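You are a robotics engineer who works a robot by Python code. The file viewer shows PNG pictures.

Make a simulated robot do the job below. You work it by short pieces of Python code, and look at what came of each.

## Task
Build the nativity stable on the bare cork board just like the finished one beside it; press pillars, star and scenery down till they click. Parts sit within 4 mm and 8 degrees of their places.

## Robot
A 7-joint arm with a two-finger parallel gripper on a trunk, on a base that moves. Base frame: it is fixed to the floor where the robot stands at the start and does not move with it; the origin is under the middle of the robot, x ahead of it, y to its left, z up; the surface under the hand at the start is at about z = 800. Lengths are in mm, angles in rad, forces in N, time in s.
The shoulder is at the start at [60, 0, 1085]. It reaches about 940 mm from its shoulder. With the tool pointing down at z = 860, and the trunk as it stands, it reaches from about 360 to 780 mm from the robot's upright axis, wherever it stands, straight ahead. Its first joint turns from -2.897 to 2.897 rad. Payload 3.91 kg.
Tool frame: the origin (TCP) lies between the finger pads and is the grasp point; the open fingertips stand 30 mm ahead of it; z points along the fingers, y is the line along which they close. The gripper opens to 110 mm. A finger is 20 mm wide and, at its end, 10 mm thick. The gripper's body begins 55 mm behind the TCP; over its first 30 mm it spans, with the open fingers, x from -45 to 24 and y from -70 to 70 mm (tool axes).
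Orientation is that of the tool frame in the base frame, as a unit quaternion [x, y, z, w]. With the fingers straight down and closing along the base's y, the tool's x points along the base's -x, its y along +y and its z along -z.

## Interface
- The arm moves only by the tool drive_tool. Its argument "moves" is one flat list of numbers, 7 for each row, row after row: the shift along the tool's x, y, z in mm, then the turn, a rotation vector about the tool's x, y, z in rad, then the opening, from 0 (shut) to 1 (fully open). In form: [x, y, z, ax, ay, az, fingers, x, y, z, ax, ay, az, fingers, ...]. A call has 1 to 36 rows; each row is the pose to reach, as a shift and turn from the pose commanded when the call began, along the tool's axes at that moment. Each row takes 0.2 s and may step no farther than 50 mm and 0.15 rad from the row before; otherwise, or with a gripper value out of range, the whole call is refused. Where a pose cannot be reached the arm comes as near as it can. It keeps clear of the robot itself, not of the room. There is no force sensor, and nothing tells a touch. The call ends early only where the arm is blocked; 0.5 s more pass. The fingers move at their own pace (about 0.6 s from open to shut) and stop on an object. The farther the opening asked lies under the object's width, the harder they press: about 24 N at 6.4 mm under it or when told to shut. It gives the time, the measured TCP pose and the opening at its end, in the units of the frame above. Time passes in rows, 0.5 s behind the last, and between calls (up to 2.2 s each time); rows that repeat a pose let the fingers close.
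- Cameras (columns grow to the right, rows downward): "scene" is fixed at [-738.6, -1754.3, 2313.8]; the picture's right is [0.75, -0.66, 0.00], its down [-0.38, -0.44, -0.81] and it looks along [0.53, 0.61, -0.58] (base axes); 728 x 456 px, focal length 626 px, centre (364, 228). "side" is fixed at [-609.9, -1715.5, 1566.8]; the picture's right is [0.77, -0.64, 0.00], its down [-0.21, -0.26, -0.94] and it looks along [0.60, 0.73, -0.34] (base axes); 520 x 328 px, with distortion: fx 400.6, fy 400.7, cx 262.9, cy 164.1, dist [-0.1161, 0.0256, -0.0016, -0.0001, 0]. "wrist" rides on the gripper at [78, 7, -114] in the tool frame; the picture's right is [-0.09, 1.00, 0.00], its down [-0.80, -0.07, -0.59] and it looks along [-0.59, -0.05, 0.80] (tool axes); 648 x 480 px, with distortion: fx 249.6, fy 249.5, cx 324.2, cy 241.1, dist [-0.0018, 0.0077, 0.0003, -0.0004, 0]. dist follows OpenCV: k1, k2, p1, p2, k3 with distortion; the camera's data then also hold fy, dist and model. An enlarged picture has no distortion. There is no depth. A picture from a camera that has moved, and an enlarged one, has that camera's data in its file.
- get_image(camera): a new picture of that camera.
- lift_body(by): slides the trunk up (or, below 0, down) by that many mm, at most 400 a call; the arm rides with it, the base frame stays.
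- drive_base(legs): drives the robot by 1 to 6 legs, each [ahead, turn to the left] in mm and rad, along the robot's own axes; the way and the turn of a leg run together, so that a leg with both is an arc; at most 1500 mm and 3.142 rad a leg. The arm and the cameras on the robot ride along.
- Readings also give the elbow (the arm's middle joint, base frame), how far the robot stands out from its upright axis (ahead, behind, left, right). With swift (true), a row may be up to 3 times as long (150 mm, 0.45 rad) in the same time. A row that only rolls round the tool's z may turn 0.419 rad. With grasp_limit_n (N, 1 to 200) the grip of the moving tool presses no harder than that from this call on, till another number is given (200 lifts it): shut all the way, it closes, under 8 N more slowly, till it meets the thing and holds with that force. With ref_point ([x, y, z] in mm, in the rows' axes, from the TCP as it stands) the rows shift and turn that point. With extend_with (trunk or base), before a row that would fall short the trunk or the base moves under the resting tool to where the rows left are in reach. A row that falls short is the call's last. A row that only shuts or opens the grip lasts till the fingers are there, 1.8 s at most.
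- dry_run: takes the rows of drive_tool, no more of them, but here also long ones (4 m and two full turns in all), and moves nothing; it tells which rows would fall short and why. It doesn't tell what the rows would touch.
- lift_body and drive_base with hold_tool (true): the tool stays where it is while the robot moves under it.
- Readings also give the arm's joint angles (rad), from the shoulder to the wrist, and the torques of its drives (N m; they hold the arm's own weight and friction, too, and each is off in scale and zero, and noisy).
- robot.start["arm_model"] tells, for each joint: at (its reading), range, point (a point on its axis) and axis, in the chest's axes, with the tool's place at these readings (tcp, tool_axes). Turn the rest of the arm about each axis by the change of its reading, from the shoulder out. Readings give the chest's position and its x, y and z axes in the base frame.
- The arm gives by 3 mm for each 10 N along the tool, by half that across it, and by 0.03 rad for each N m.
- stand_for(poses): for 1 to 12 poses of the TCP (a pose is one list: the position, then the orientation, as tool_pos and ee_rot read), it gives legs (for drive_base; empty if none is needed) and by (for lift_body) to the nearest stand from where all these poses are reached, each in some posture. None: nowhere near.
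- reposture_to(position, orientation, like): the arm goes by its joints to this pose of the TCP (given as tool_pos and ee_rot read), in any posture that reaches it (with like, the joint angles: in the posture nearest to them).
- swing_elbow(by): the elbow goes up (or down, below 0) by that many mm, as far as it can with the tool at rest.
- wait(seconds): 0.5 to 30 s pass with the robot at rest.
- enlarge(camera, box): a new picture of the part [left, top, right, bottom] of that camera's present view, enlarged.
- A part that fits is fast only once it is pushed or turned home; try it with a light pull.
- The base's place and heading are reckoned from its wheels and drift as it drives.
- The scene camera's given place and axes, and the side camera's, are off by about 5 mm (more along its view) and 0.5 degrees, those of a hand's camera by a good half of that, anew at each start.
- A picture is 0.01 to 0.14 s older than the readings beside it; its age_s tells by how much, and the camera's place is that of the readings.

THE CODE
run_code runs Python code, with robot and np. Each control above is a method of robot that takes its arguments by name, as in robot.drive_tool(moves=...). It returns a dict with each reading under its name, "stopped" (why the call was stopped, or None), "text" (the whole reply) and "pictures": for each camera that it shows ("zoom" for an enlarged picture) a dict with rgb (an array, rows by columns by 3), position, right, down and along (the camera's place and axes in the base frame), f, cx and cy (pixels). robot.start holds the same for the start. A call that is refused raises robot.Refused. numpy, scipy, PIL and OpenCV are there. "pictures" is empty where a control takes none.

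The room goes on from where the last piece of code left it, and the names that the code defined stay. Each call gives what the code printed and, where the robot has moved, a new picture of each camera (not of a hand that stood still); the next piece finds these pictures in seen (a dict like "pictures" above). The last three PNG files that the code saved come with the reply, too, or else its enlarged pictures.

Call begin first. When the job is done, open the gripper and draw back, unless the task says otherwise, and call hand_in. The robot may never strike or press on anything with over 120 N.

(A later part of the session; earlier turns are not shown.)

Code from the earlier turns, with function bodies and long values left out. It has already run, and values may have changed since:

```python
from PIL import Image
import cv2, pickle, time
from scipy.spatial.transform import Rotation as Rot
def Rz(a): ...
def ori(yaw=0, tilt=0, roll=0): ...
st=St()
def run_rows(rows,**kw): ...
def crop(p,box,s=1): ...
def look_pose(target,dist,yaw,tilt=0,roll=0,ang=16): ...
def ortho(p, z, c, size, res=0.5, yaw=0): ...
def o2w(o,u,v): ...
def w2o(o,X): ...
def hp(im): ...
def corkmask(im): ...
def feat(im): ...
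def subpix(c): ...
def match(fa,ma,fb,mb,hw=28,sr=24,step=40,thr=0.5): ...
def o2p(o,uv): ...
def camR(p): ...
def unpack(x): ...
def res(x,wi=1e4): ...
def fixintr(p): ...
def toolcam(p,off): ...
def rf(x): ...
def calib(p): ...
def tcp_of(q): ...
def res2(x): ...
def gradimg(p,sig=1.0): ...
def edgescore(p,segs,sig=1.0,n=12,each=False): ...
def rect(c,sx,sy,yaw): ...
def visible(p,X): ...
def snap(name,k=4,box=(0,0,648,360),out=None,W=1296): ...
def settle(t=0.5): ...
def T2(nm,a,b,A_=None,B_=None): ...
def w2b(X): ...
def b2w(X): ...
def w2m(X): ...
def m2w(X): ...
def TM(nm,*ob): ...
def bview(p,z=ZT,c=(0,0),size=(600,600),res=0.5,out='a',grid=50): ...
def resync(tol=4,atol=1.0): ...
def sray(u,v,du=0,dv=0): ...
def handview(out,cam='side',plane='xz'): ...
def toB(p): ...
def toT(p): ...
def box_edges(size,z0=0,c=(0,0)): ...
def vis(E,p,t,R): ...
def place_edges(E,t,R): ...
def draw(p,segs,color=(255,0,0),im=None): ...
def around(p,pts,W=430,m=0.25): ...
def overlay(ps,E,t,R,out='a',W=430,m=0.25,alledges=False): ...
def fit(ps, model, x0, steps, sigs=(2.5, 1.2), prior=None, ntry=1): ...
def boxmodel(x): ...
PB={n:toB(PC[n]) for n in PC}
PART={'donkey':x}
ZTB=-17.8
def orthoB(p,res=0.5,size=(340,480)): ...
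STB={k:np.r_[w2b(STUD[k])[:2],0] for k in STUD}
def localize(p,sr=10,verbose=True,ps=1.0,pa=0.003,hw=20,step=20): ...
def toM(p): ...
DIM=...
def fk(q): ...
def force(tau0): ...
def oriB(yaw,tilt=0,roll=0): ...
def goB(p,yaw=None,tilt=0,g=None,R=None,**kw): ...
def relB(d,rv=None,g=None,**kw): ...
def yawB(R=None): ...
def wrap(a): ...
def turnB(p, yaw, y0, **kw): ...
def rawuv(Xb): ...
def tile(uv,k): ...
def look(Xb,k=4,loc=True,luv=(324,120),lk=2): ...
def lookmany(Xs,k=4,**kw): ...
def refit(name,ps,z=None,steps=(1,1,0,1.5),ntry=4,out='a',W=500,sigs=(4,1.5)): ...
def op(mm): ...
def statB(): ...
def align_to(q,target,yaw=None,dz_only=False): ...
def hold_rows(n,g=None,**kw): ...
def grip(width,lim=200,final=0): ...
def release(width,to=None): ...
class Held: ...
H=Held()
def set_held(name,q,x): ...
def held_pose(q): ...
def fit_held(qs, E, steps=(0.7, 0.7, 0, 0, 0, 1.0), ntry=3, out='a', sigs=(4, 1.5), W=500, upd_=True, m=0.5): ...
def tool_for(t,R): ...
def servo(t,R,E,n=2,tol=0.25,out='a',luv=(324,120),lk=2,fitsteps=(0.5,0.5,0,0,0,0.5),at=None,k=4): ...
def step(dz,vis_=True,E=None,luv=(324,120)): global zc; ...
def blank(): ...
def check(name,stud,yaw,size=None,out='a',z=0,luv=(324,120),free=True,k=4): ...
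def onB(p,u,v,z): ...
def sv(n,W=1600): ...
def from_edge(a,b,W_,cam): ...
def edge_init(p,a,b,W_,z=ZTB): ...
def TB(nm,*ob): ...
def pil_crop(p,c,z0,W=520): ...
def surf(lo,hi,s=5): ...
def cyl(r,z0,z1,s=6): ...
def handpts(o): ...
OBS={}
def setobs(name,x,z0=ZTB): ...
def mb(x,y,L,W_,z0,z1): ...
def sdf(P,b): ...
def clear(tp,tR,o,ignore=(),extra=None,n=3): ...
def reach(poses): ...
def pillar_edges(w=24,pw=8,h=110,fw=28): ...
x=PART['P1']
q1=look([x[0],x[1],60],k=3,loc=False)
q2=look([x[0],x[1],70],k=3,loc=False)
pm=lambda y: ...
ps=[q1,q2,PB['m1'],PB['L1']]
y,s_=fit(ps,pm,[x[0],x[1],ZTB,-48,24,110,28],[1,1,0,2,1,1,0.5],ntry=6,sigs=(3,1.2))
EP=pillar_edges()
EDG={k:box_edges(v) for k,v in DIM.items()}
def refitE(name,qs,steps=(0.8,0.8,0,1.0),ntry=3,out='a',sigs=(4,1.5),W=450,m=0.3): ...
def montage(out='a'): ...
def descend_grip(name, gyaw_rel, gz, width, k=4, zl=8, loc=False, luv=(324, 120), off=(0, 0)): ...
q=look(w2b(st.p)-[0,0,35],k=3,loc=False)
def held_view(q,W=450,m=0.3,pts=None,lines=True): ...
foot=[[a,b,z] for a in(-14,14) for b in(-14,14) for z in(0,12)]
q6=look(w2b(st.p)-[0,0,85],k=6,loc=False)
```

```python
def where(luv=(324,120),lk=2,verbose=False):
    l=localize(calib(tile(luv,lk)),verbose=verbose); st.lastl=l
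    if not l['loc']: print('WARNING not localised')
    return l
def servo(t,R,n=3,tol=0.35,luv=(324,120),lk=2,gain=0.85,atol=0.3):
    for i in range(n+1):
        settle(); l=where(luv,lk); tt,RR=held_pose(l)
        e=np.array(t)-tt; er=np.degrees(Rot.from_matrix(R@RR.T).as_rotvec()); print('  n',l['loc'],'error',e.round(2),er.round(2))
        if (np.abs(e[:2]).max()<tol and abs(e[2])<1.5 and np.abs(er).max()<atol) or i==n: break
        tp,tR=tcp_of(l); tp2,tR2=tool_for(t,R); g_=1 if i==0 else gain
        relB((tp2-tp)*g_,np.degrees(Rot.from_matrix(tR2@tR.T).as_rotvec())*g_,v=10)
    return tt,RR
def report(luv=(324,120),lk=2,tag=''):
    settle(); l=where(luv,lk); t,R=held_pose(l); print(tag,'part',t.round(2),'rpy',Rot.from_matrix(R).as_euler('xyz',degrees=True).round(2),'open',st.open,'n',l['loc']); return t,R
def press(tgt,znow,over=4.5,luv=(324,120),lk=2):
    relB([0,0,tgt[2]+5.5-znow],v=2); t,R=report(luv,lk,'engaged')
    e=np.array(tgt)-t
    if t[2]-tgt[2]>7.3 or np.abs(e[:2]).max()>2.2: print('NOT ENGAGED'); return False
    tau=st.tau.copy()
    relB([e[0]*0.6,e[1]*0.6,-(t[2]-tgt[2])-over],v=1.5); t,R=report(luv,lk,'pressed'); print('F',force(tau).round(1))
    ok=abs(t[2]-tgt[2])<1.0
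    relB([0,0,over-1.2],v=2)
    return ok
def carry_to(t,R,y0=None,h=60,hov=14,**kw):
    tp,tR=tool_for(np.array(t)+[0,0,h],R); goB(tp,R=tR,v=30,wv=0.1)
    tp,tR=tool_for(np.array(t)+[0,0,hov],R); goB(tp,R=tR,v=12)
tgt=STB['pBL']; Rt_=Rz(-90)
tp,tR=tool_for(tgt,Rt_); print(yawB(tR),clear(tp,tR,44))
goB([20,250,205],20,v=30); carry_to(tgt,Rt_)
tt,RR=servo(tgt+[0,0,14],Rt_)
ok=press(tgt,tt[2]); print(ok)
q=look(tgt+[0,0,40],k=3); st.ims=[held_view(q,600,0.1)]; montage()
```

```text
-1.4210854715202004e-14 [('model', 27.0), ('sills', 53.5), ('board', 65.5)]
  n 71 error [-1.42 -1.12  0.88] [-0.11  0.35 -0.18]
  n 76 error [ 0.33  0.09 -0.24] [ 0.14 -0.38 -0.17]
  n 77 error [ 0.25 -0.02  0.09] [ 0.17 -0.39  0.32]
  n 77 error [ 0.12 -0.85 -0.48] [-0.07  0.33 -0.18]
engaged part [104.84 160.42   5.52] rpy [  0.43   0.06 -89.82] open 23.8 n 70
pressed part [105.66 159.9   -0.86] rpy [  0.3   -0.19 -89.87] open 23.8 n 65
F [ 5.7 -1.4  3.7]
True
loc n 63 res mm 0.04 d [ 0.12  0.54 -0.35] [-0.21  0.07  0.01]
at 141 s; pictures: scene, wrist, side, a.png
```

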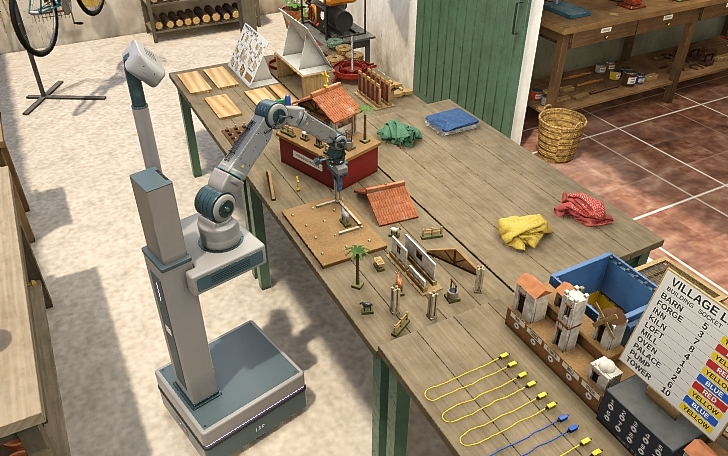

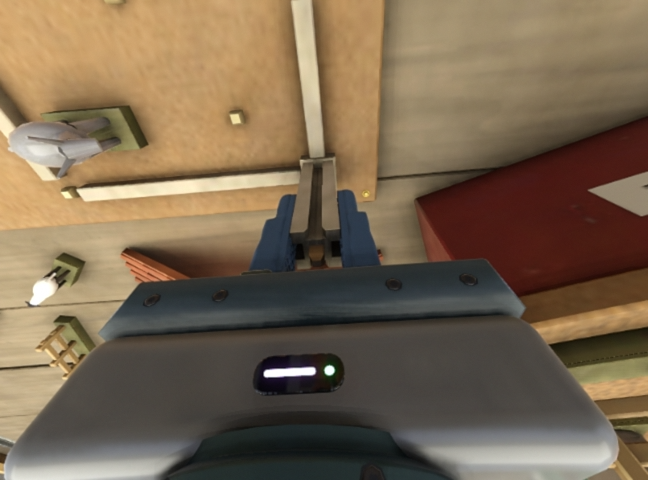

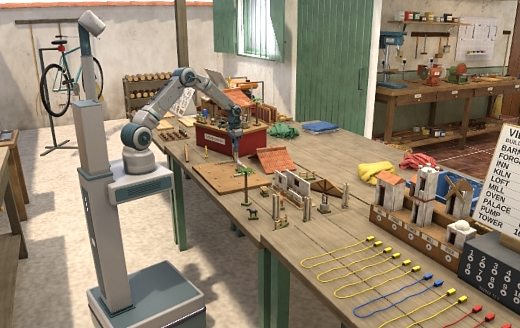

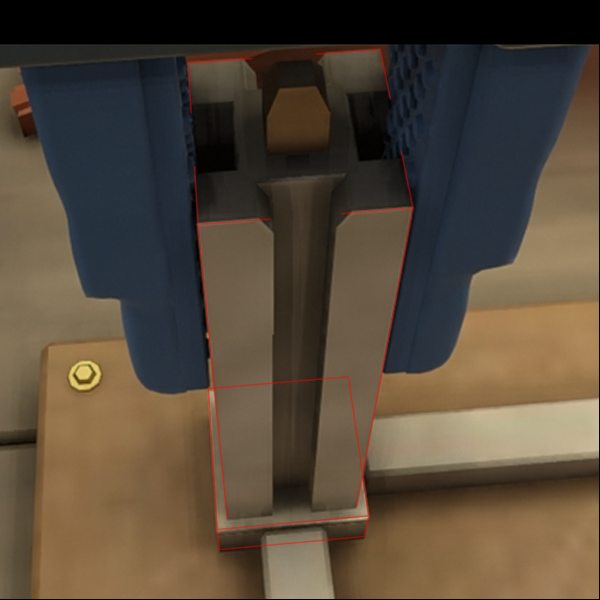

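```python
def pulltest(up=2.6,luv=(324,120),lk=2):
    tau=st.tau.copy(); relB([0,0,up],v=1.5); t,R=report(luv,lk,'pulled'); print('dF',force(tau).round(1)); relB([0,0,-up-1.5],v=1.5); relB([0,0,1.5],v=1.5); return t
pulltest()
release(24,46); relB([0,0,10],v=5); relB([0,0,65],v=25); settle()
def check(name,c,yaw,steps=(0.3,0.3,0,0,0,0.5),zl=8,k=4,luv=(324,120),m=0.2):
    c=np.array(c,float); q=look(c+[0,0,zl],k=k,luv=luv); E=EDG[name]
    model=lambda x:(E,c+x[:3],Rot.from_rotvec(np.radians(x[3:6])).as_matrix()@Rz(yaw))
    x,s_=fit([q],model,np.zeros(6),steps,sigs=(2,1.2)); print(name,'off its place by',x.round(2),'score %.1f'%s_)
    st.ims.append(overlay([q],*model(np.zeros(6)),out=None,W=500,m=m)); return q
q=check('P1',STB['pBL'],0,steps=(0.3,0.3,0.3,0,0,0.5),zl=70,k=3); montage()
setobs('P1',[*STB['pBL'][:2],0,0],0)
```

```text
pulled part [105.33 160.2    1.07] rpy [  0.57  -0.24 -89.89] open 23.8 n 64
dF [-2.2 -0.7 -0.3]
released: opening 45.6
loc n 103 res mm 0.03 d [ 0.19  0.85 -0.39] [-0.1   0.04  0.01]
P1 off its place by [-0.12  0.51 -0.61  0.    0.    0.49] score 11.8
at 148 s; pictures: scene, wrist, side, a.png
```

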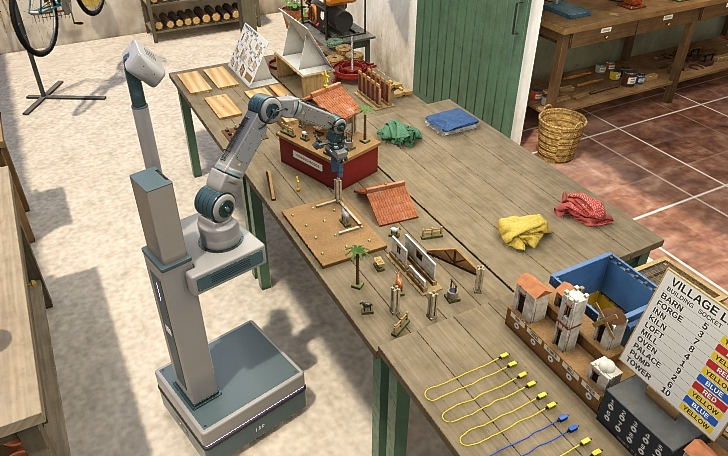

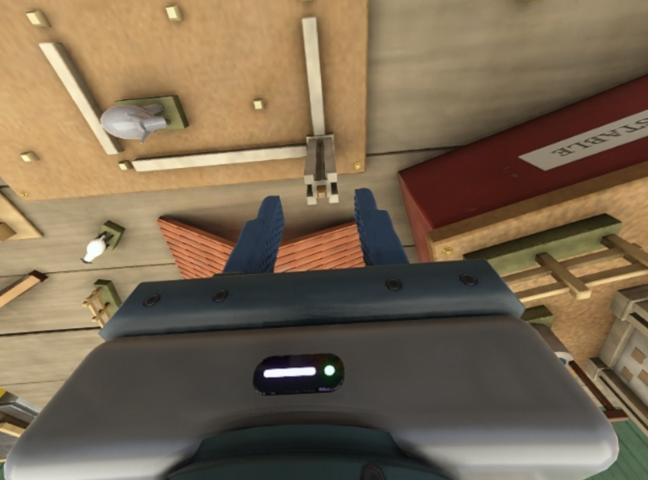

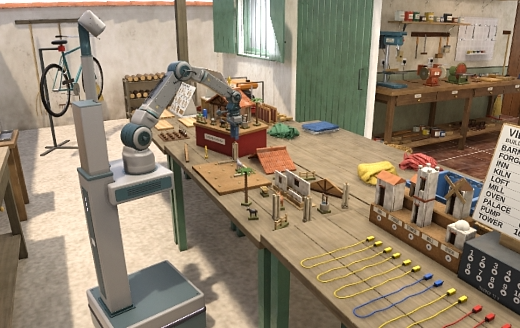

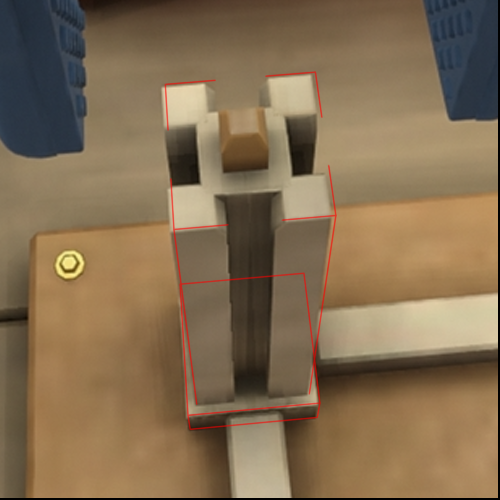

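```python
def regrip(name,c,yaw,gyaw_rel,gz,width,luv=(324,120)):
    c=np.array(c,float); tgt=c+[0,0,gz]
    settle(); l=where(luv); d,dy=align_to(l,tgt,yaw+gyaw_rel); relB([d[0],d[1],0],[0,0,dy],v=10); relB([0,0,d[2]+3],v=12)
    for i in range(2):
        settle(); l=where(luv); d,dy=align_to(l,tgt,yaw+gyaw_rel); print('align',d.round(2),round(dy,2))
        if i and np.abs(d).max()<0.5: break
        relB(d*(1 if i==0 else 0.8),[0,0,dy],v=3)
    settle(); l=where(luv); set_held(name,l,[*c,yaw]); H.E=EDG[name]; H.w=width
    grip(width); report(luv,tag='gripped')
regrip('P1',STB['pBL'],0,0,95,24)
tau0=st.tau.copy(); zc=0
for dz in(-2,-2,-2,-2,4,3,1,1,1,1,1): step(dz)
blank()
```

```text
align [-0.52 -2.03 -3.21] 0.32
align [ 0.08 -0.31 -0.71] -0.18
in tool [ 0.19 -0.12 94.56]
grip: opening 23.6
gripped part [105.56 160.2   -0.23] rpy [-0.23  0.06  0.01] open 23.6 n 62
cmd z -2.0 read-cmd [1.166 1.636 1.059] F [ 0.5 -0.4  2.9] open 23.6 | part [105.56 160.2   -0.22] rpy [-0.26  0.04  0.  ]
cmd z -4.0 read-cmd [1.166 1.636 3.059] F [ 0.8 -0.4  4.2] open 23.6 | part [105.56 160.18  -0.25] rpy [-0.25  0.06 -0.01]
cmd z -6.0 read-cmd [1.263 1.657 5.059] F [-0.8  1.   7.5] open 23.6 | part [105.57 160.18  -0.16] rpy [-0.21  0.07 -0.08]
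cmd z -8.0 read-cmd [1.166 1.636 7.059] F [1.8 0.4 9.9] open 23.6 | part [105.57 160.16  -0.21] rpy [-0.23  0.03 -0.14]
cmd z -4.0 read-cmd [1.166 1.636 3.059] F [1.7 2.  4.1] open 23.6 | part [105.57 160.16  -0.2 ] rpy [-0.22  0.02 -0.19]
cmd z -1.0 read-cmd [ 1.166  1.636 -0.041] F [0.4 0.1 1.5] open 23.6 | part [105.57 160.14  -0.22] rpy [-0.24  0.07 -0.19]
cmd z 0.0 read-cmd [ 1.166  1.636 -1.041] F [-0.8 -1.2  0.7] open 23.6 | part [105.56 160.14  -0.18] rpy [-0.28  0.05 -0.19]
cmd z 1.0 read-cmd [ 1.263  1.657 -2.041] F [-5.9 -1.1 -2.9] open 23.6 | part [105.56 160.15  -0.1 ] rpy [-0.23  0.09 -0.17]
cmd z 2.0 read-cmd [0.541 2.625 0.959] F [-0.4 -0.9 -0.3] open 23.6 | part [105.85 160.13   3.09] rpy [-0.18  0.06 -0.2 ]
cmd z 3.0 read-cmd [0.214 2.247 0.059] F [-0.7 -0.5 -0.7] open 23.6 | part [105.55 159.84   3.08] rpy [-0.18  0.01 -0.18]
cmd z 4.0 read-cmd [-0.003  2.302  0.359] F [-1.7 -0.4 -0.2] open 23.6 | part [106.14 159.67   3.75] rpy [-0.16  0.21 -0.18]
at 168 s; pictures: scene, wrist, side, a.png
```

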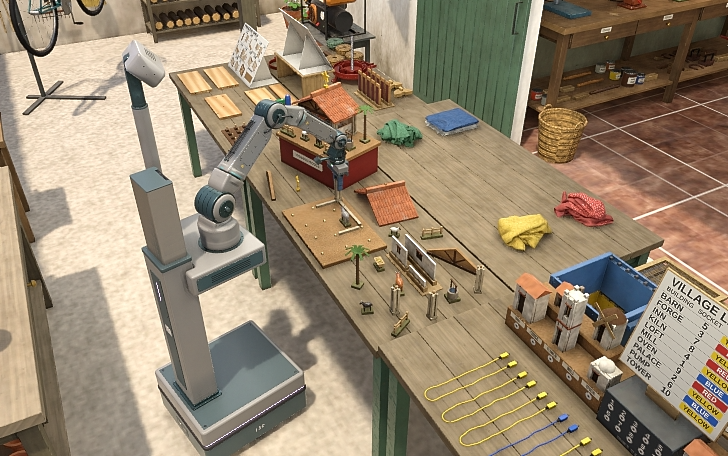

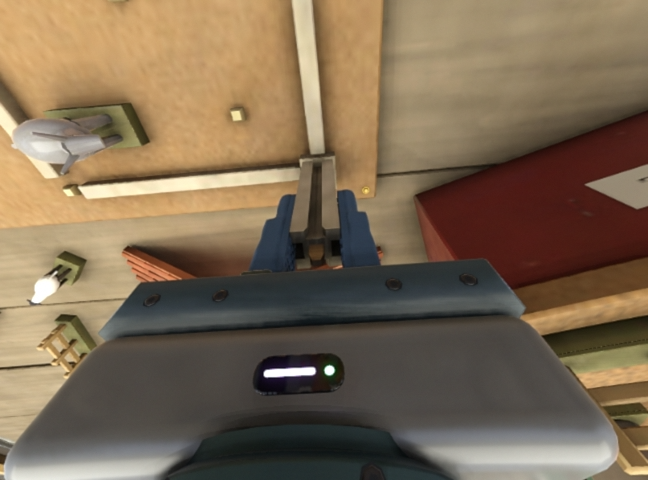

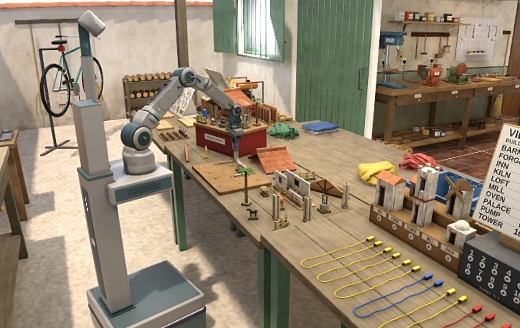

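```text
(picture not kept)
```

```python
def part_z(name,c,yaw,zl=70,k=3,luv=(324,120),rng=(-2,14),show_=True):
    c=np.array(c,float); q=look(c+[0,0,zl],k=k,luv=luv); E=EDG[name]; best=[]
    tp,tR=tcp_of(q)
    v=vis(E,q,c,Rz(yaw)); 
    sc=[(edgescore(q,place_edges(E,c+[0,0,h],Rz(yaw))[v],2.0,16),h) for h in np.arange(rng[0],rng[1],0.2)]
    h=max(sc)[1]; print(name,'height %.1f'%h,'| TCP z %.1f'%tp[2],'open',st.open)
    if show_: st.ims.append(overlay([q],E,c+[0,0,h],Rz(yaw),out=None,W=400,m=0.1))
    return h
relB([0,0,3],v=1.5); hold_rows(5,grasp_limit_n=1.5); settle(1.0); part_z('P1',STB['pBL'],0)
relB([0,0,-12],v=1.5); settle(); part_z('P1',STB['pBL'],0)
relB([0,0,9],v=1.5); settle(); part_z('P1',STB['pBL'],0)
montage()
```

```text
loc n 69 res mm 0.05 d [ 0.33  0.54 -1.17] [-0.23 -0.02 -0.02]
P1 height 7.4 | TCP z 101.4 open 24.2
loc n 60 res mm 0.04 d [-0.38  0.61 -1.9 ] [-0.08  0.03  0.07]
P1 height -0.2 | TCP z 91.9 open 24.0
loc n 62 res mm 0.04 d [-0.27  0.64 -0.02] [-0.1   0.02 -0.08]
P1 height -0.2 | TCP z 98.3 open 24.0
at 175 s; pictures: scene, wrist, side, a.png
```

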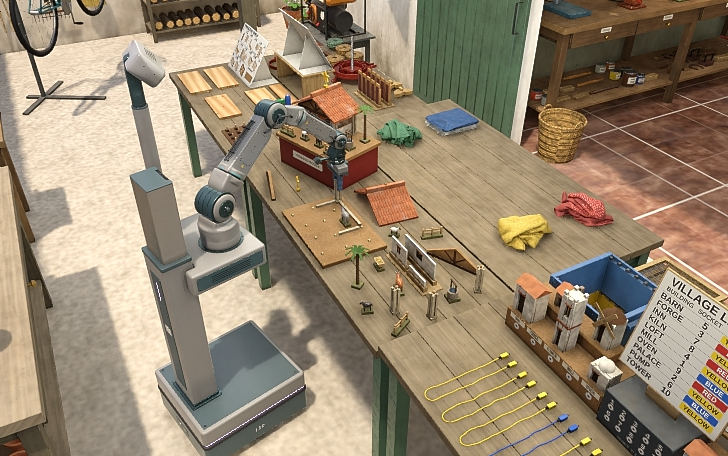

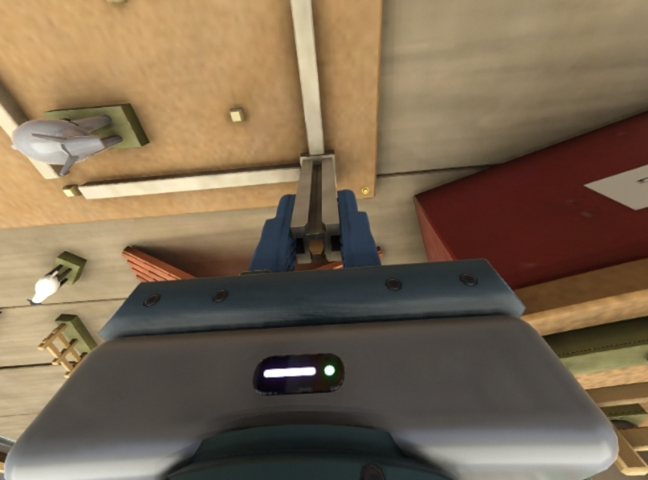

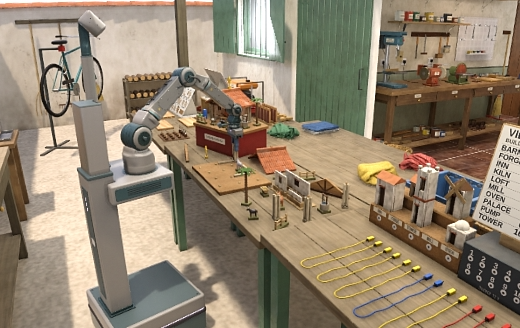

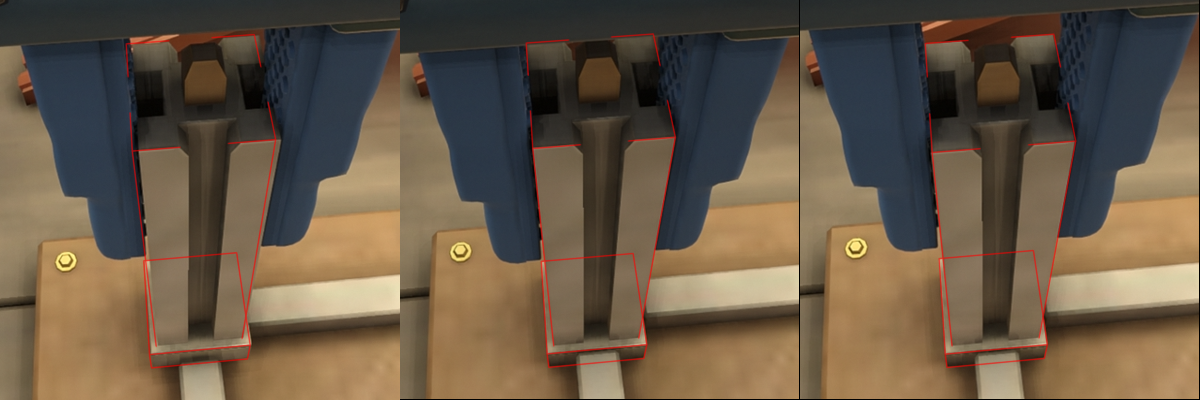

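```python
relB([0,0,-5],v=1.5); hold_rows(5,grasp_limit_n=200); settle(); part_z('P1',STB['pBL'],0,show_=False)
relB([0,0,6],v=1.5); settle(); part_z('P1',STB['pBL'],0)
release(24,34); settle(1.0); part_z('P1',STB['pBL'],0)
def lightgrip(width,lim=1.5):
    run_rows([(st.cp.copy(),st.cR.copy(),op(a)) for a in (width+5,width+3,width+1,width-1,width-3,width-5,width-7,width-7,width-7)],grasp_limit_n=lim); settle(1.0); print('light grip',st.open)
lightgrip(24); part_z('P1',STB['pBL'],0,show_=False)
relB([0,0,5],v=1.5); settle(); part_z('P1',STB['pBL'],0)
montage()
```

```text
loc n 62 res mm 0.04 d [ 0.28  0.65 -0.94] [-0.01  0.04  0.04]
P1 height -0.2 | TCP z 95.8 open 23.7
loc n 68 res mm 0.04 d [ 0.25  0.72 -0.12] [-0.21 -0.01  0.07]
P1 height 4.4 | TCP z 99.5 open 23.7
released: opening 34.4
loc n 67 res mm 0.04 d [ 1.17  0.95 -0.28] [-0.13  0.05 -0.07]
P1 height -0.4 | TCP z 99.9 open 34.4
light grip 24.1
loc n 64 res mm 0.04 d [-0.07  1.47 -1.15] [-0.21  0.02 -0.01]
P1 height -0.2 | TCP z 99.3 open 24.1
loc n 70 res mm 0.04 d [-0.07 -0.41  0.2 ] [-0.06 -0.03  0.05]
P1 height 2.0 | TCP z 104.3 open 24.1
at 187 s; pictures: scene, wrist, side, a.png
```

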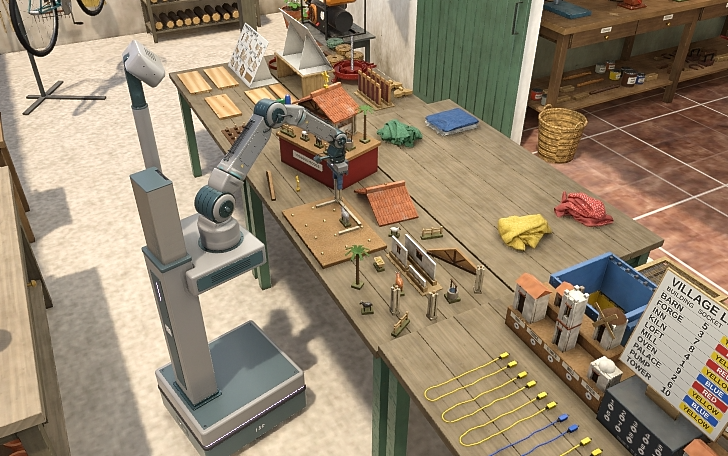

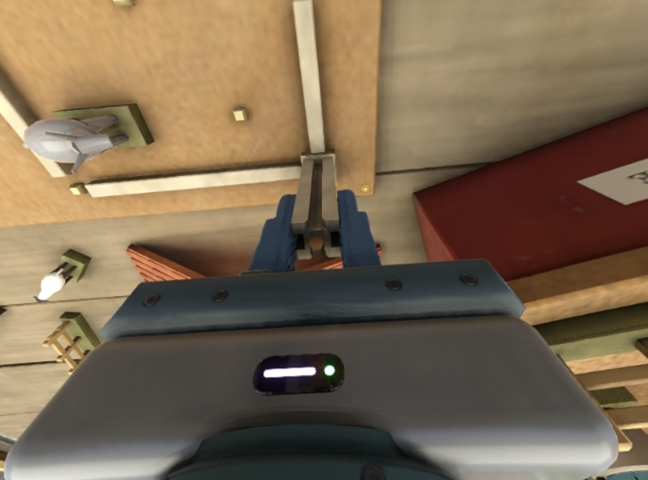

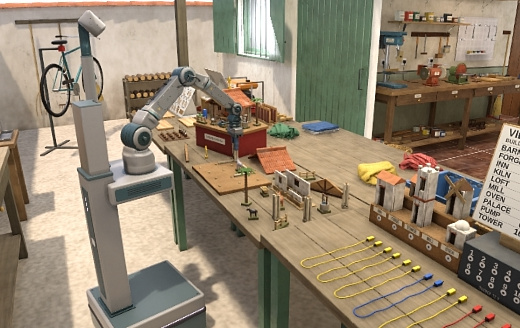

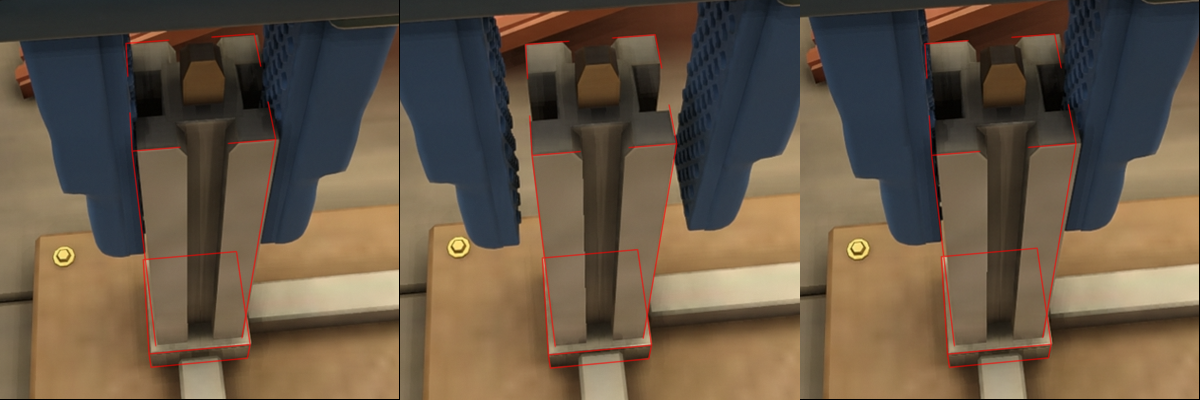

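```python
def slipfit(q,rng=(-4,9)):
    t,R=held_pose(q); v=vis(H.E,q,t,R)
    sc=[(edgescore(q,place_edges(H.E,t-[0,0,h],R)[v],2.0,16),h) for h in np.arange(rng[0],rng[1],0.1)]
    return max(sc)[1]
def lighttest(c,yaw,zl=8,k=4,luv=(324,120),up=7,lim=1.5,m=0.2):
    c=np.array(c,float)
    hold_rows(5,grasp_limit_n=lim); settle(1.0)
    q0=look(c+[0,0,zl],k=k,luv=luv); set_held(H.name,q0,[*c,yaw]); s0=slipfit(q0,(-2,2))
    relB([0,0,up],v=1.5); settle()
    q1=look(c+[0,0,zl],k=k,luv=luv); s1=slipfit(q1); rise=tcp_of(q1)[0][2]-tcp_of(q0)[0][2]
    ok=rise>2.5 and (s1-s0)>0.65*rise
    print('light pull: hand rose %.1f, fingers slid %.1f, open %.1f ->'%(rise,s1-s0,st.open),'CLICKED' if ok else 'NOT SURE')
    st.ims.append(overlay([q1],H.E,c,Rz(yaw),out=None,W=450,m=m))
    return ok
relB([0,0,-5],v=1.5); hold_rows(5,g=0,grasp_limit_n=200); settle(); tau=st.tau.copy()
relB([0,0,-9],v=1.5); settle(); print(force(tau),w2b(st.p)-w2b(st.cp)); relB([0,0,7],v=2)
ok=lighttest(STB['pBL'],0,zl=70,k=3,m=0.1); montage()
```

```text
[ 3.636  1.065 12.882] [0.519 2.723 9.859]
loc n 70 res mm 0.05 d [-0.22  0.23 -0.64] [-0.21  0.04  0.02]
in tool [  0.97   0.17 100.1 ]
loc n 70 res mm 0.04 d [-0.53  0.34  0.12] [-0.06  0.03 -0.07]
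light pull: hand rose 4.6, fingers slid 0.0, open 23.8 -> NOT SURE
at 198 s; pictures: scene, wrist, side, a.png
```

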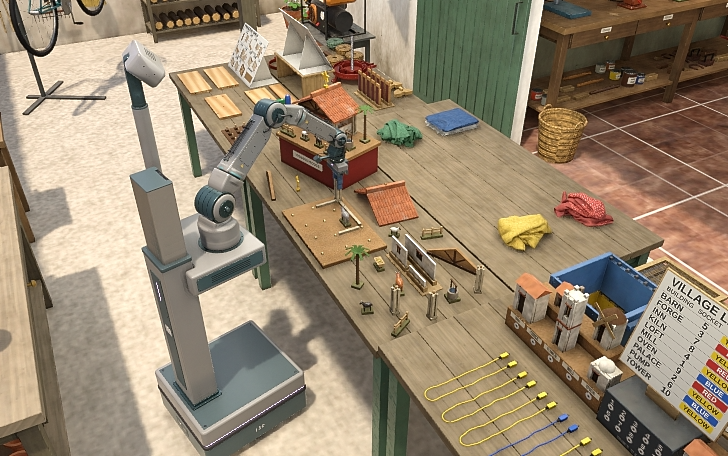

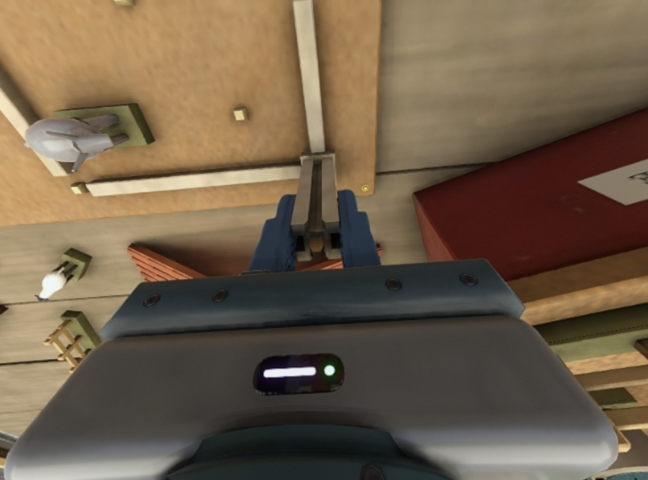

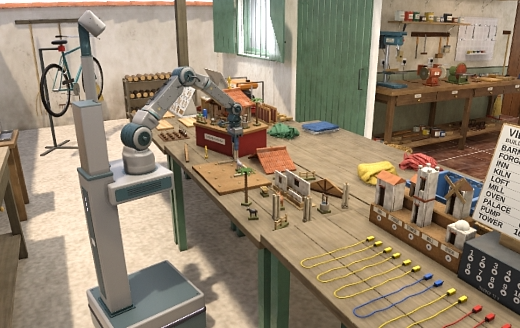

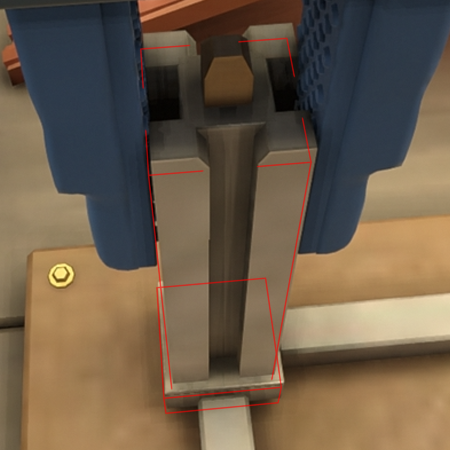

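```python
def firm(over,back=None):
    settle(); tau=st.tau.copy(); relB([0,0,-over],v=1.5); settle(); print('press F',force(tau).round(1),'defl',(w2b(st.p)-w2b(st.cp)).round(1),'open',st.open); relB([0,0,over-2 if back is None else back],v=2)
def lighttest(c,yaw,zl=8,k=4,luv=(324,120),up=7,lim=1.0,m=0.2):
    c=np.array(c,float)
    release(H.w,H.w+8); lightgrip(H.w,lim)
    q0=look(c+[0,0,zl],k=k,luv=luv); set_held(H.name,q0,[*c,yaw]); s0=slipfit(q0,(-2,2))
    relB([0,0,up],v=1.5); settle()
    q1=look(c+[0,0,zl],k=k,luv=luv); s1=slipfit(q1); rise=tcp_of(q1)[0][2]-tcp_of(q0)[0][2]
    ok=rise>2.5 and (s1-s0)>0.65*rise
    print('light pull: hand rose %.1f, fingers slid %.1f, open %.1f ->'%(rise,s1-s0,st.open),'CLICKED' if ok else 'NOT SURE')
    st.ims.append(overlay([q1],H.E,c,Rz(yaw),out=None,W=450,m=m))
    return ok
hold_rows(5,g=0,grasp_limit_n=200); relB([0,0,-4.6],v=1.5); firm(9)
ok=lighttest(STB['pBL'],0,zl=70,k=3,m=0.1); montage()
```

```text
press F [ 5.   3.1 12.9] defl [1.  1.4 8.2] open 23.7
released: opening 31.6
light grip 24.2
loc n 64 res mm 0.05 d [-0.57  0.94 -0.26] [-0.15  0.08 -0.05]
in tool [ 0.65 -0.17 98.57]
loc n 70 res mm 0.04 d [ 1.44  0.63 -0.89] [-0.07 -0.02  0.1 ]
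light pull: hand rose 6.8, fingers slid 3.6, open 24.2 -> NOT SURE
at 210 s; pictures: scene, wrist, side, a.png
```

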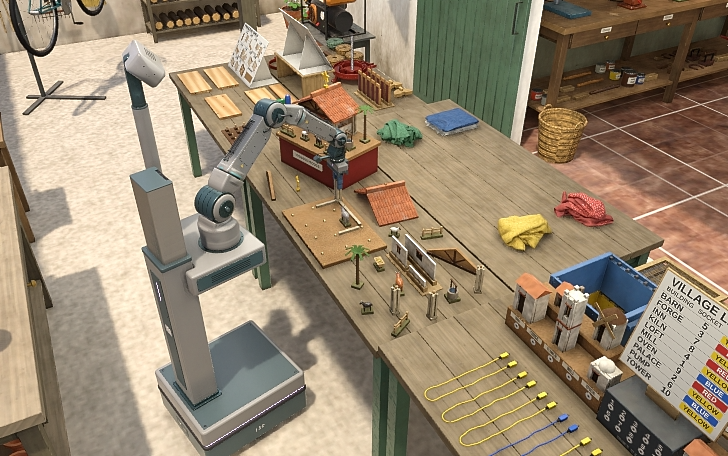

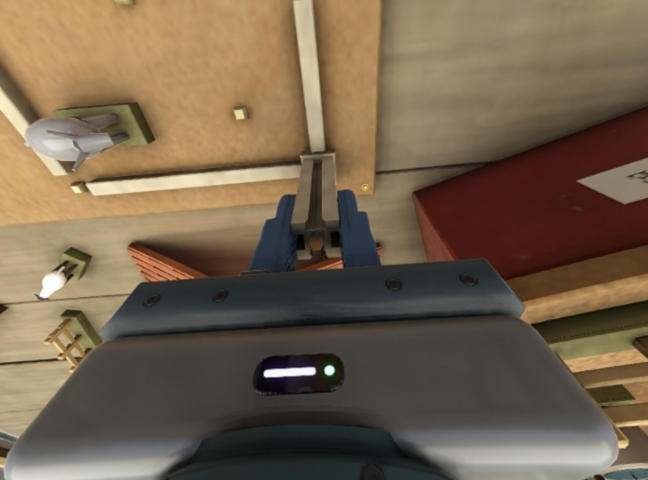

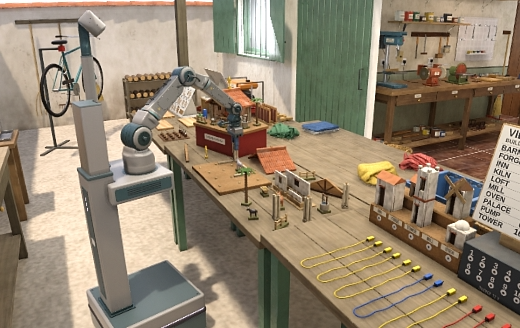

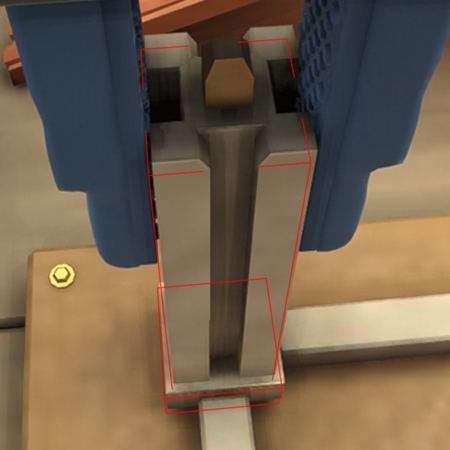

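```python
relB([0,0,-9],v=1.5); release(24,32)
regrip('P1',STB['pBL'],0,0,92,24)
tau0=st.tau.copy(); zc=0
for dz in(-5,-4,-3,-3,-3): step(dz)
q=look(STB['pBL']+[0,0,70],k=3); print('slip',slipfit(q,(-6,6)))
for dz in(16,2,1,1,1,1): step(dz)
q=look(STB['pBL']+[0,0,70],k=3); print('slip',slipfit(q,(-6,6))); st.ims=[overlay([q],EP,STB['pBL'],Rz(0),out=None,W=450,m=0.1)]; montage()
```

```text
released: opening 32.3
align [-0.42  0.13 -2.93] 0.06
align [ 0.71  0.32 -0.25] 0.06
in tool [ 1.35 -0.11 91.22]
grip: opening 23.4
gripped part [105.24 160.1   -0.03] rpy [-0.02 -0.05  0.11] open 23.4 n 59
cmd z -5.0 read-cmd [-0.009  1.386  4.772] F [-1.5  0.4  5.8] open 23.4 | part [105.25 160.1   -0.06] rpy [-0.03 -0.01  0.09]
cmd z -9.0 read-cmd [-0.03   1.483  8.772] F [ 1.7  1.  11.2] open 23.4 | part [105.29 160.09  -0.02] rpy [-0.01 -0.09  0.06]
cmd z -12.0 read-cmd [-0.03   1.483 11.672] F [ 3.1  0.9 15.2] open 23.4 | part [105.43 160.09  -0.05] rpy [-0.01 -0.19  0.05]
cmd z -15.0 read-cmd [-0.009  1.386 14.372] F [ 1.7  1.9 18.8] open 23.5 | part [105.92 160.09  -0.38] rpy [-0.01 -0.45  0.08]
cmd z -18.0 read-cmd [ 1.903  2.007 14.972] F [ 2.9  1.  20.5] open 23.9 | part [106.34 160.04  -2.98] rpy [-0.04 -0.68  0.07]
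loc n 58 res mm 0.05 d [ 0.2   0.9  -0.29] [-0.05  0.12  0.05]
slip -2.900000000000011
cmd z -2.0 read-cmd [1.784 2.083 1.772] F [-4.7 -1.8  0.2] open 23.9 | part [106.3  160.31   0.37] rpy [-0.05 -0.07  0.11]
cmd z 0.0 read-cmd [0.411 3.217 0.272] F [-4.  -2.1  0. ] open 23.9 | part [105.68 160.71   1.23] rpy [-0.1  -0.17  0.12]
cmd z 1.0 read-cmd [ 0.411  3.217 -0.728] F [-4.3 -2.1  0.4] open 23.9 | part [105.68 160.7    1.17] rpy [-0.14 -0.18  0.12]
cmd z 2.0 read-cmd [ 0.224  2.665 -1.228] F [-3.8 -0.9 -0.6] open 23.9 | part [105.67 160.4    1.74] rpy [ 0.07 -0.24  0.13]
cmd z 3.0 read-cmd [ 0.7    2.359 -1.128] F [-3.7 -1.3  0.3] open 23.9 | part [105.65 160.77   2.83] rpy [0.12 0.1  0.13]
cmd z 4.0 read-cmd [ 1.24   1.76  -0.428] F [-1.7 -0.9 -1. ] open 23.9 | part [105.64 160.63   4.15] rpy [ 0.2  -0.24  0.14]
loc n 61 res mm 0.04 d [-0.16  0.6   0.02] [-0.13  0.06 -0.07]
slip -2.8000000000000114
at 236 s; pictures: scene, wrist, side, a.png
```

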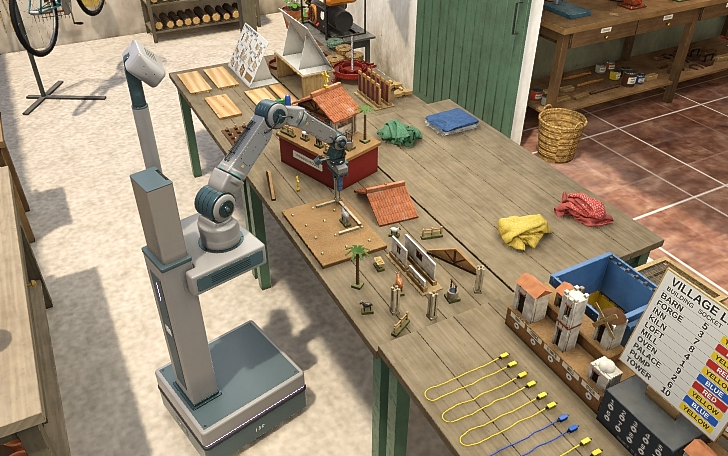

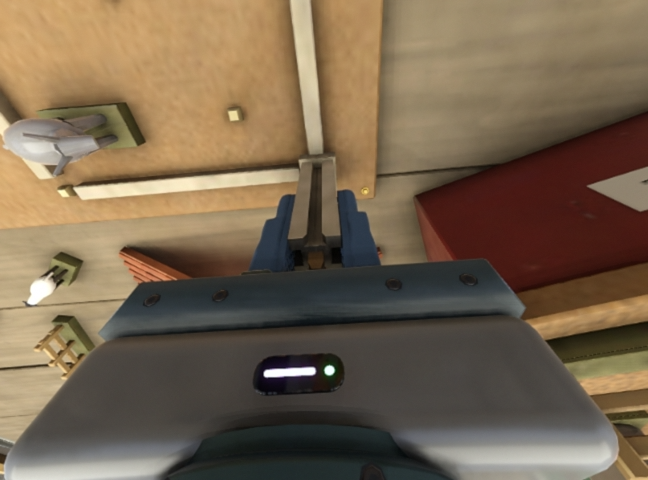

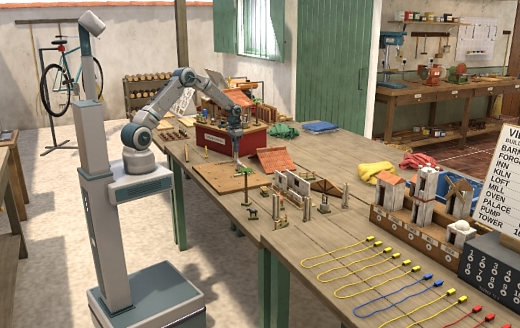

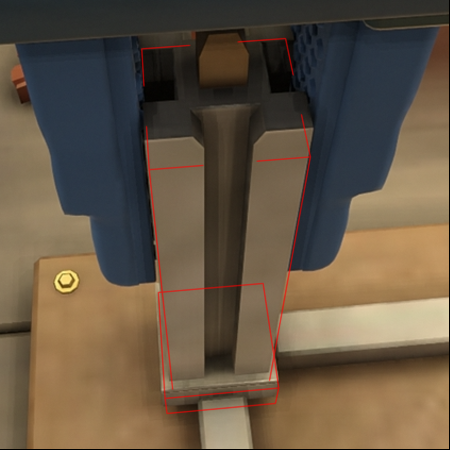

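```python
relB([0,0,-7],v=1.5); firm(8,back=5); release(24,46); relB([0,0,10],v=5); relB([0,0,80],v=25)
tp=np.array([-10,110,105.]); R_=ori(0,55)
print(clear(tp,R_,110))
goB([-10,110,170],0,25,g=1.0); goB(tp,R=R_,v=15); settle(); statB()
qa,qb=lookmany([STB['pBL']+[0,0,8],STB['donkey']+[0,0,8]],k=6,luv=(324,100))
st.ims=[overlay([qa],box_edges((28,28,12)),STB['pBL'],Rz(0),out=None,W=600,m=0.3),overlay([qb],EDG['donkey'],STB['donkey'],Rz(90),out=None,W=600,m=0.1)]
a=np.hstack(st.ims); st.ims=[]
b=np.hstack([around(qa,place_edges(box_edges((28,28,12)),STB['pBL'],Rz(0)),600,0.3)['rgb'],around(qb,place_edges(EDG['donkey'],STB['donkey'],Rz(90)),600,0.1)['rgb']])
Image.fromarray(np.vstack([a,b])).save('a.png')
```

```text
press F [ 0.1  1.2 10.1] defl [0.4 2.2 8.2] open 23.9
released: opening 45.8
[('donkey', 27.5), ('sills', 67.6), ('P1', 70.5)]
TCP_b [-11.  111.2 105.6] cmd [-10. 110. 105.] rot err [-0.06 -0.08 -0.02] open 109.9 q [-0.78  0.68 -0.64  2.48  0.2  -0.75  0.44]
loc n 115 res mm 0.03 d [-0.51 -0.07 -0.21] [-0.08  0.02 -0.07]
at 248 s; pictures: scene, wrist, side, a.png
```

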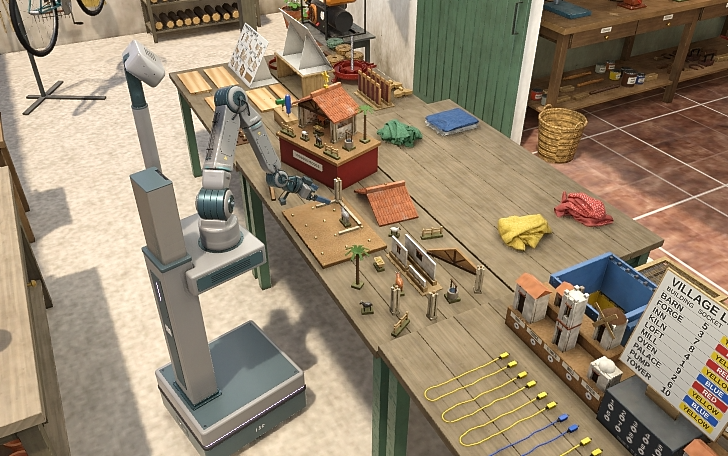

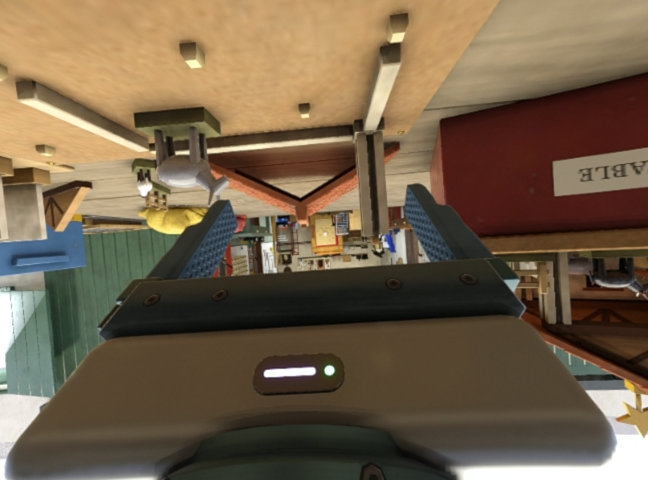

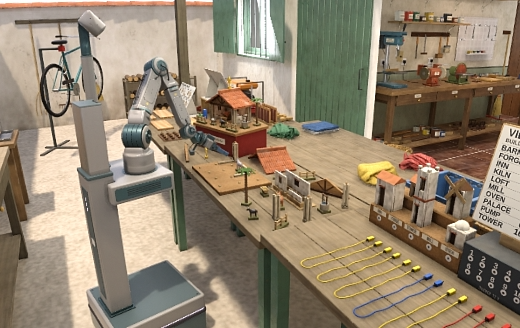

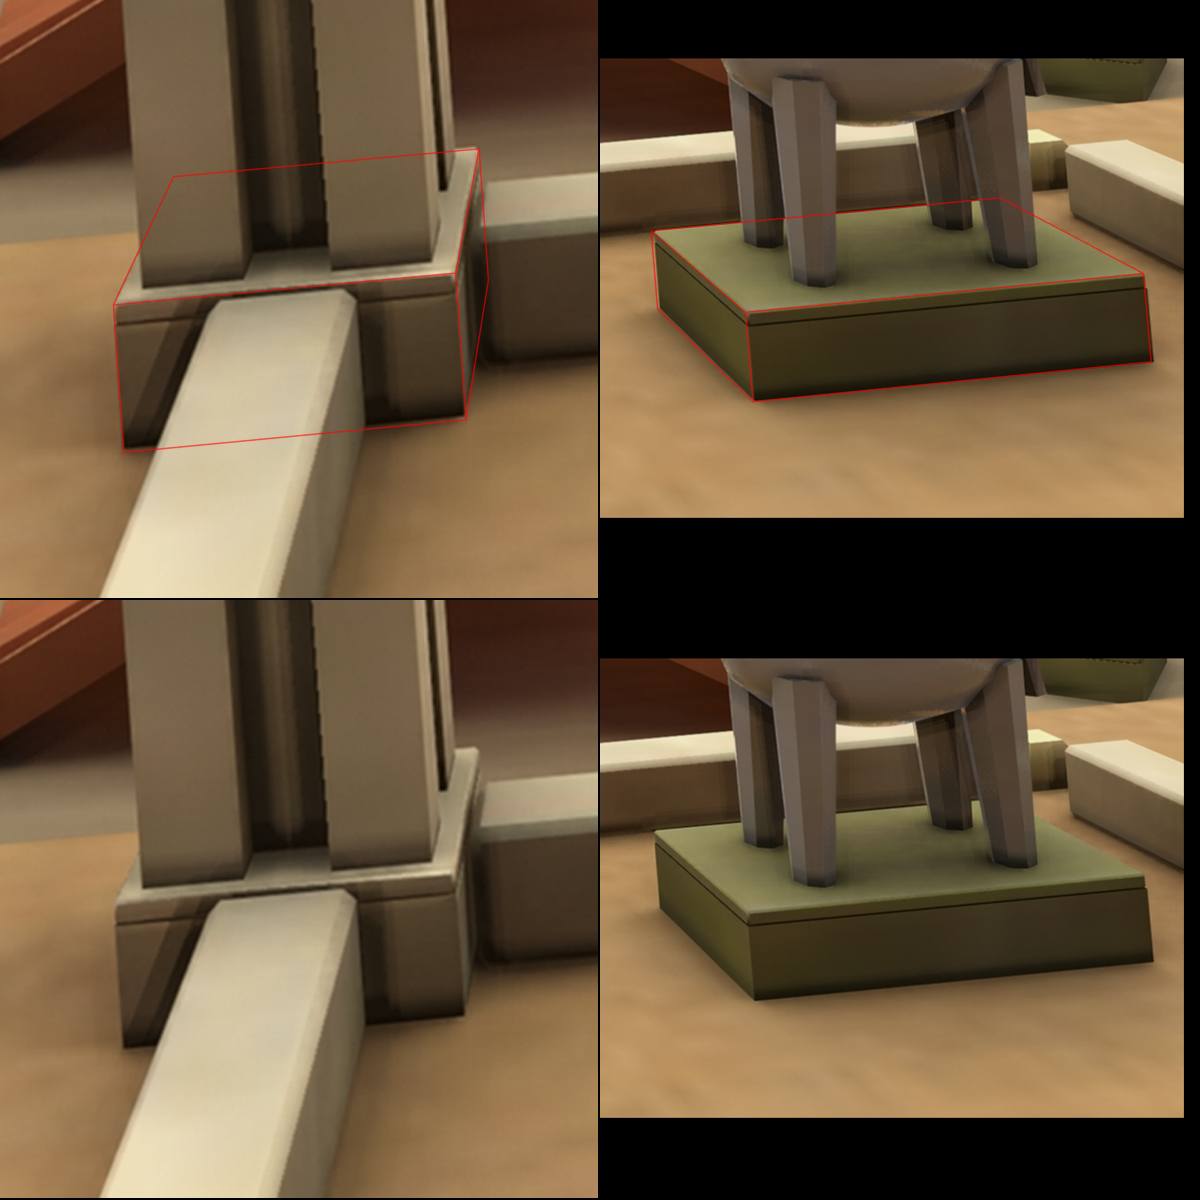

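```python
goB([-10,110,180],0,25,v=15); c=STB['pBL']
goB(c+[0,0,175],0,g=op(12)); goB(c+[0,0,152],0,v=10); settle()
l=where(); d,dy=align_to(l,c+[0,0,146],0); print(d,dy); relB(d,[0,0,dy],v=3); settle(); l=where(); print(tcp_of(l)[0],st.open)
q=look(c+[0,0,110],k=4); st.ims=[around(q,[c+[a,b,z] for a in(-20,20) for b in(-20,20) for z in(100,130)],500,0.1)['rgb']]
tau0=st.tau.copy(); z0=tcp_of(l)[0][2]; zc=z0
def stepT(dz,luv=(324,120),v=1.5):
    global zc
    relB([0,0,dz],v=v); zc+=dz; settle(); l=where(luv); tp,tR=tcp_of(l)
    print(f'cmd z {zc:.1f} TCP {tp.round(2)} F {force(tau0).round(1)} open {st.open}')
for dz in(-6,-6,-8): stepT(dz)
q=look(c+[0,0,110],k=4); st.ims.append(around(q,[c+[a,b,z] for a in(-20,20) for b in(-20,20) for z in(100,130)],500,0.1)['rgb']); montage()
```

```text
[-0.977 -2.518 -4.722] 0.04139192666110603
[105.341 159.046 146.533] 12.0
loc n 92 res mm 0.03 d [ 0.31  0.9  -1.59] [-0.1   0.08  0.05]
cmd z 140.5 TCP [105.49 159.16 141.7 ] F [ 0.1  0.2 -0.3] open 12.0
cmd z 134.5 TCP [105.49 159.17 140.21] F [1.9 0.9 8. ] open 12.0
cmd z 126.5 TCP [105.41 159.19 140.18] F [ 4.6  1.7 17.5] open 12.0
loc n 90 res mm 0.03 d [-0.22  1.08 -0.75] [-0.15  0.09 -0.1 ]
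at 258 s; pictures: scene, wrist, side, a.png
```

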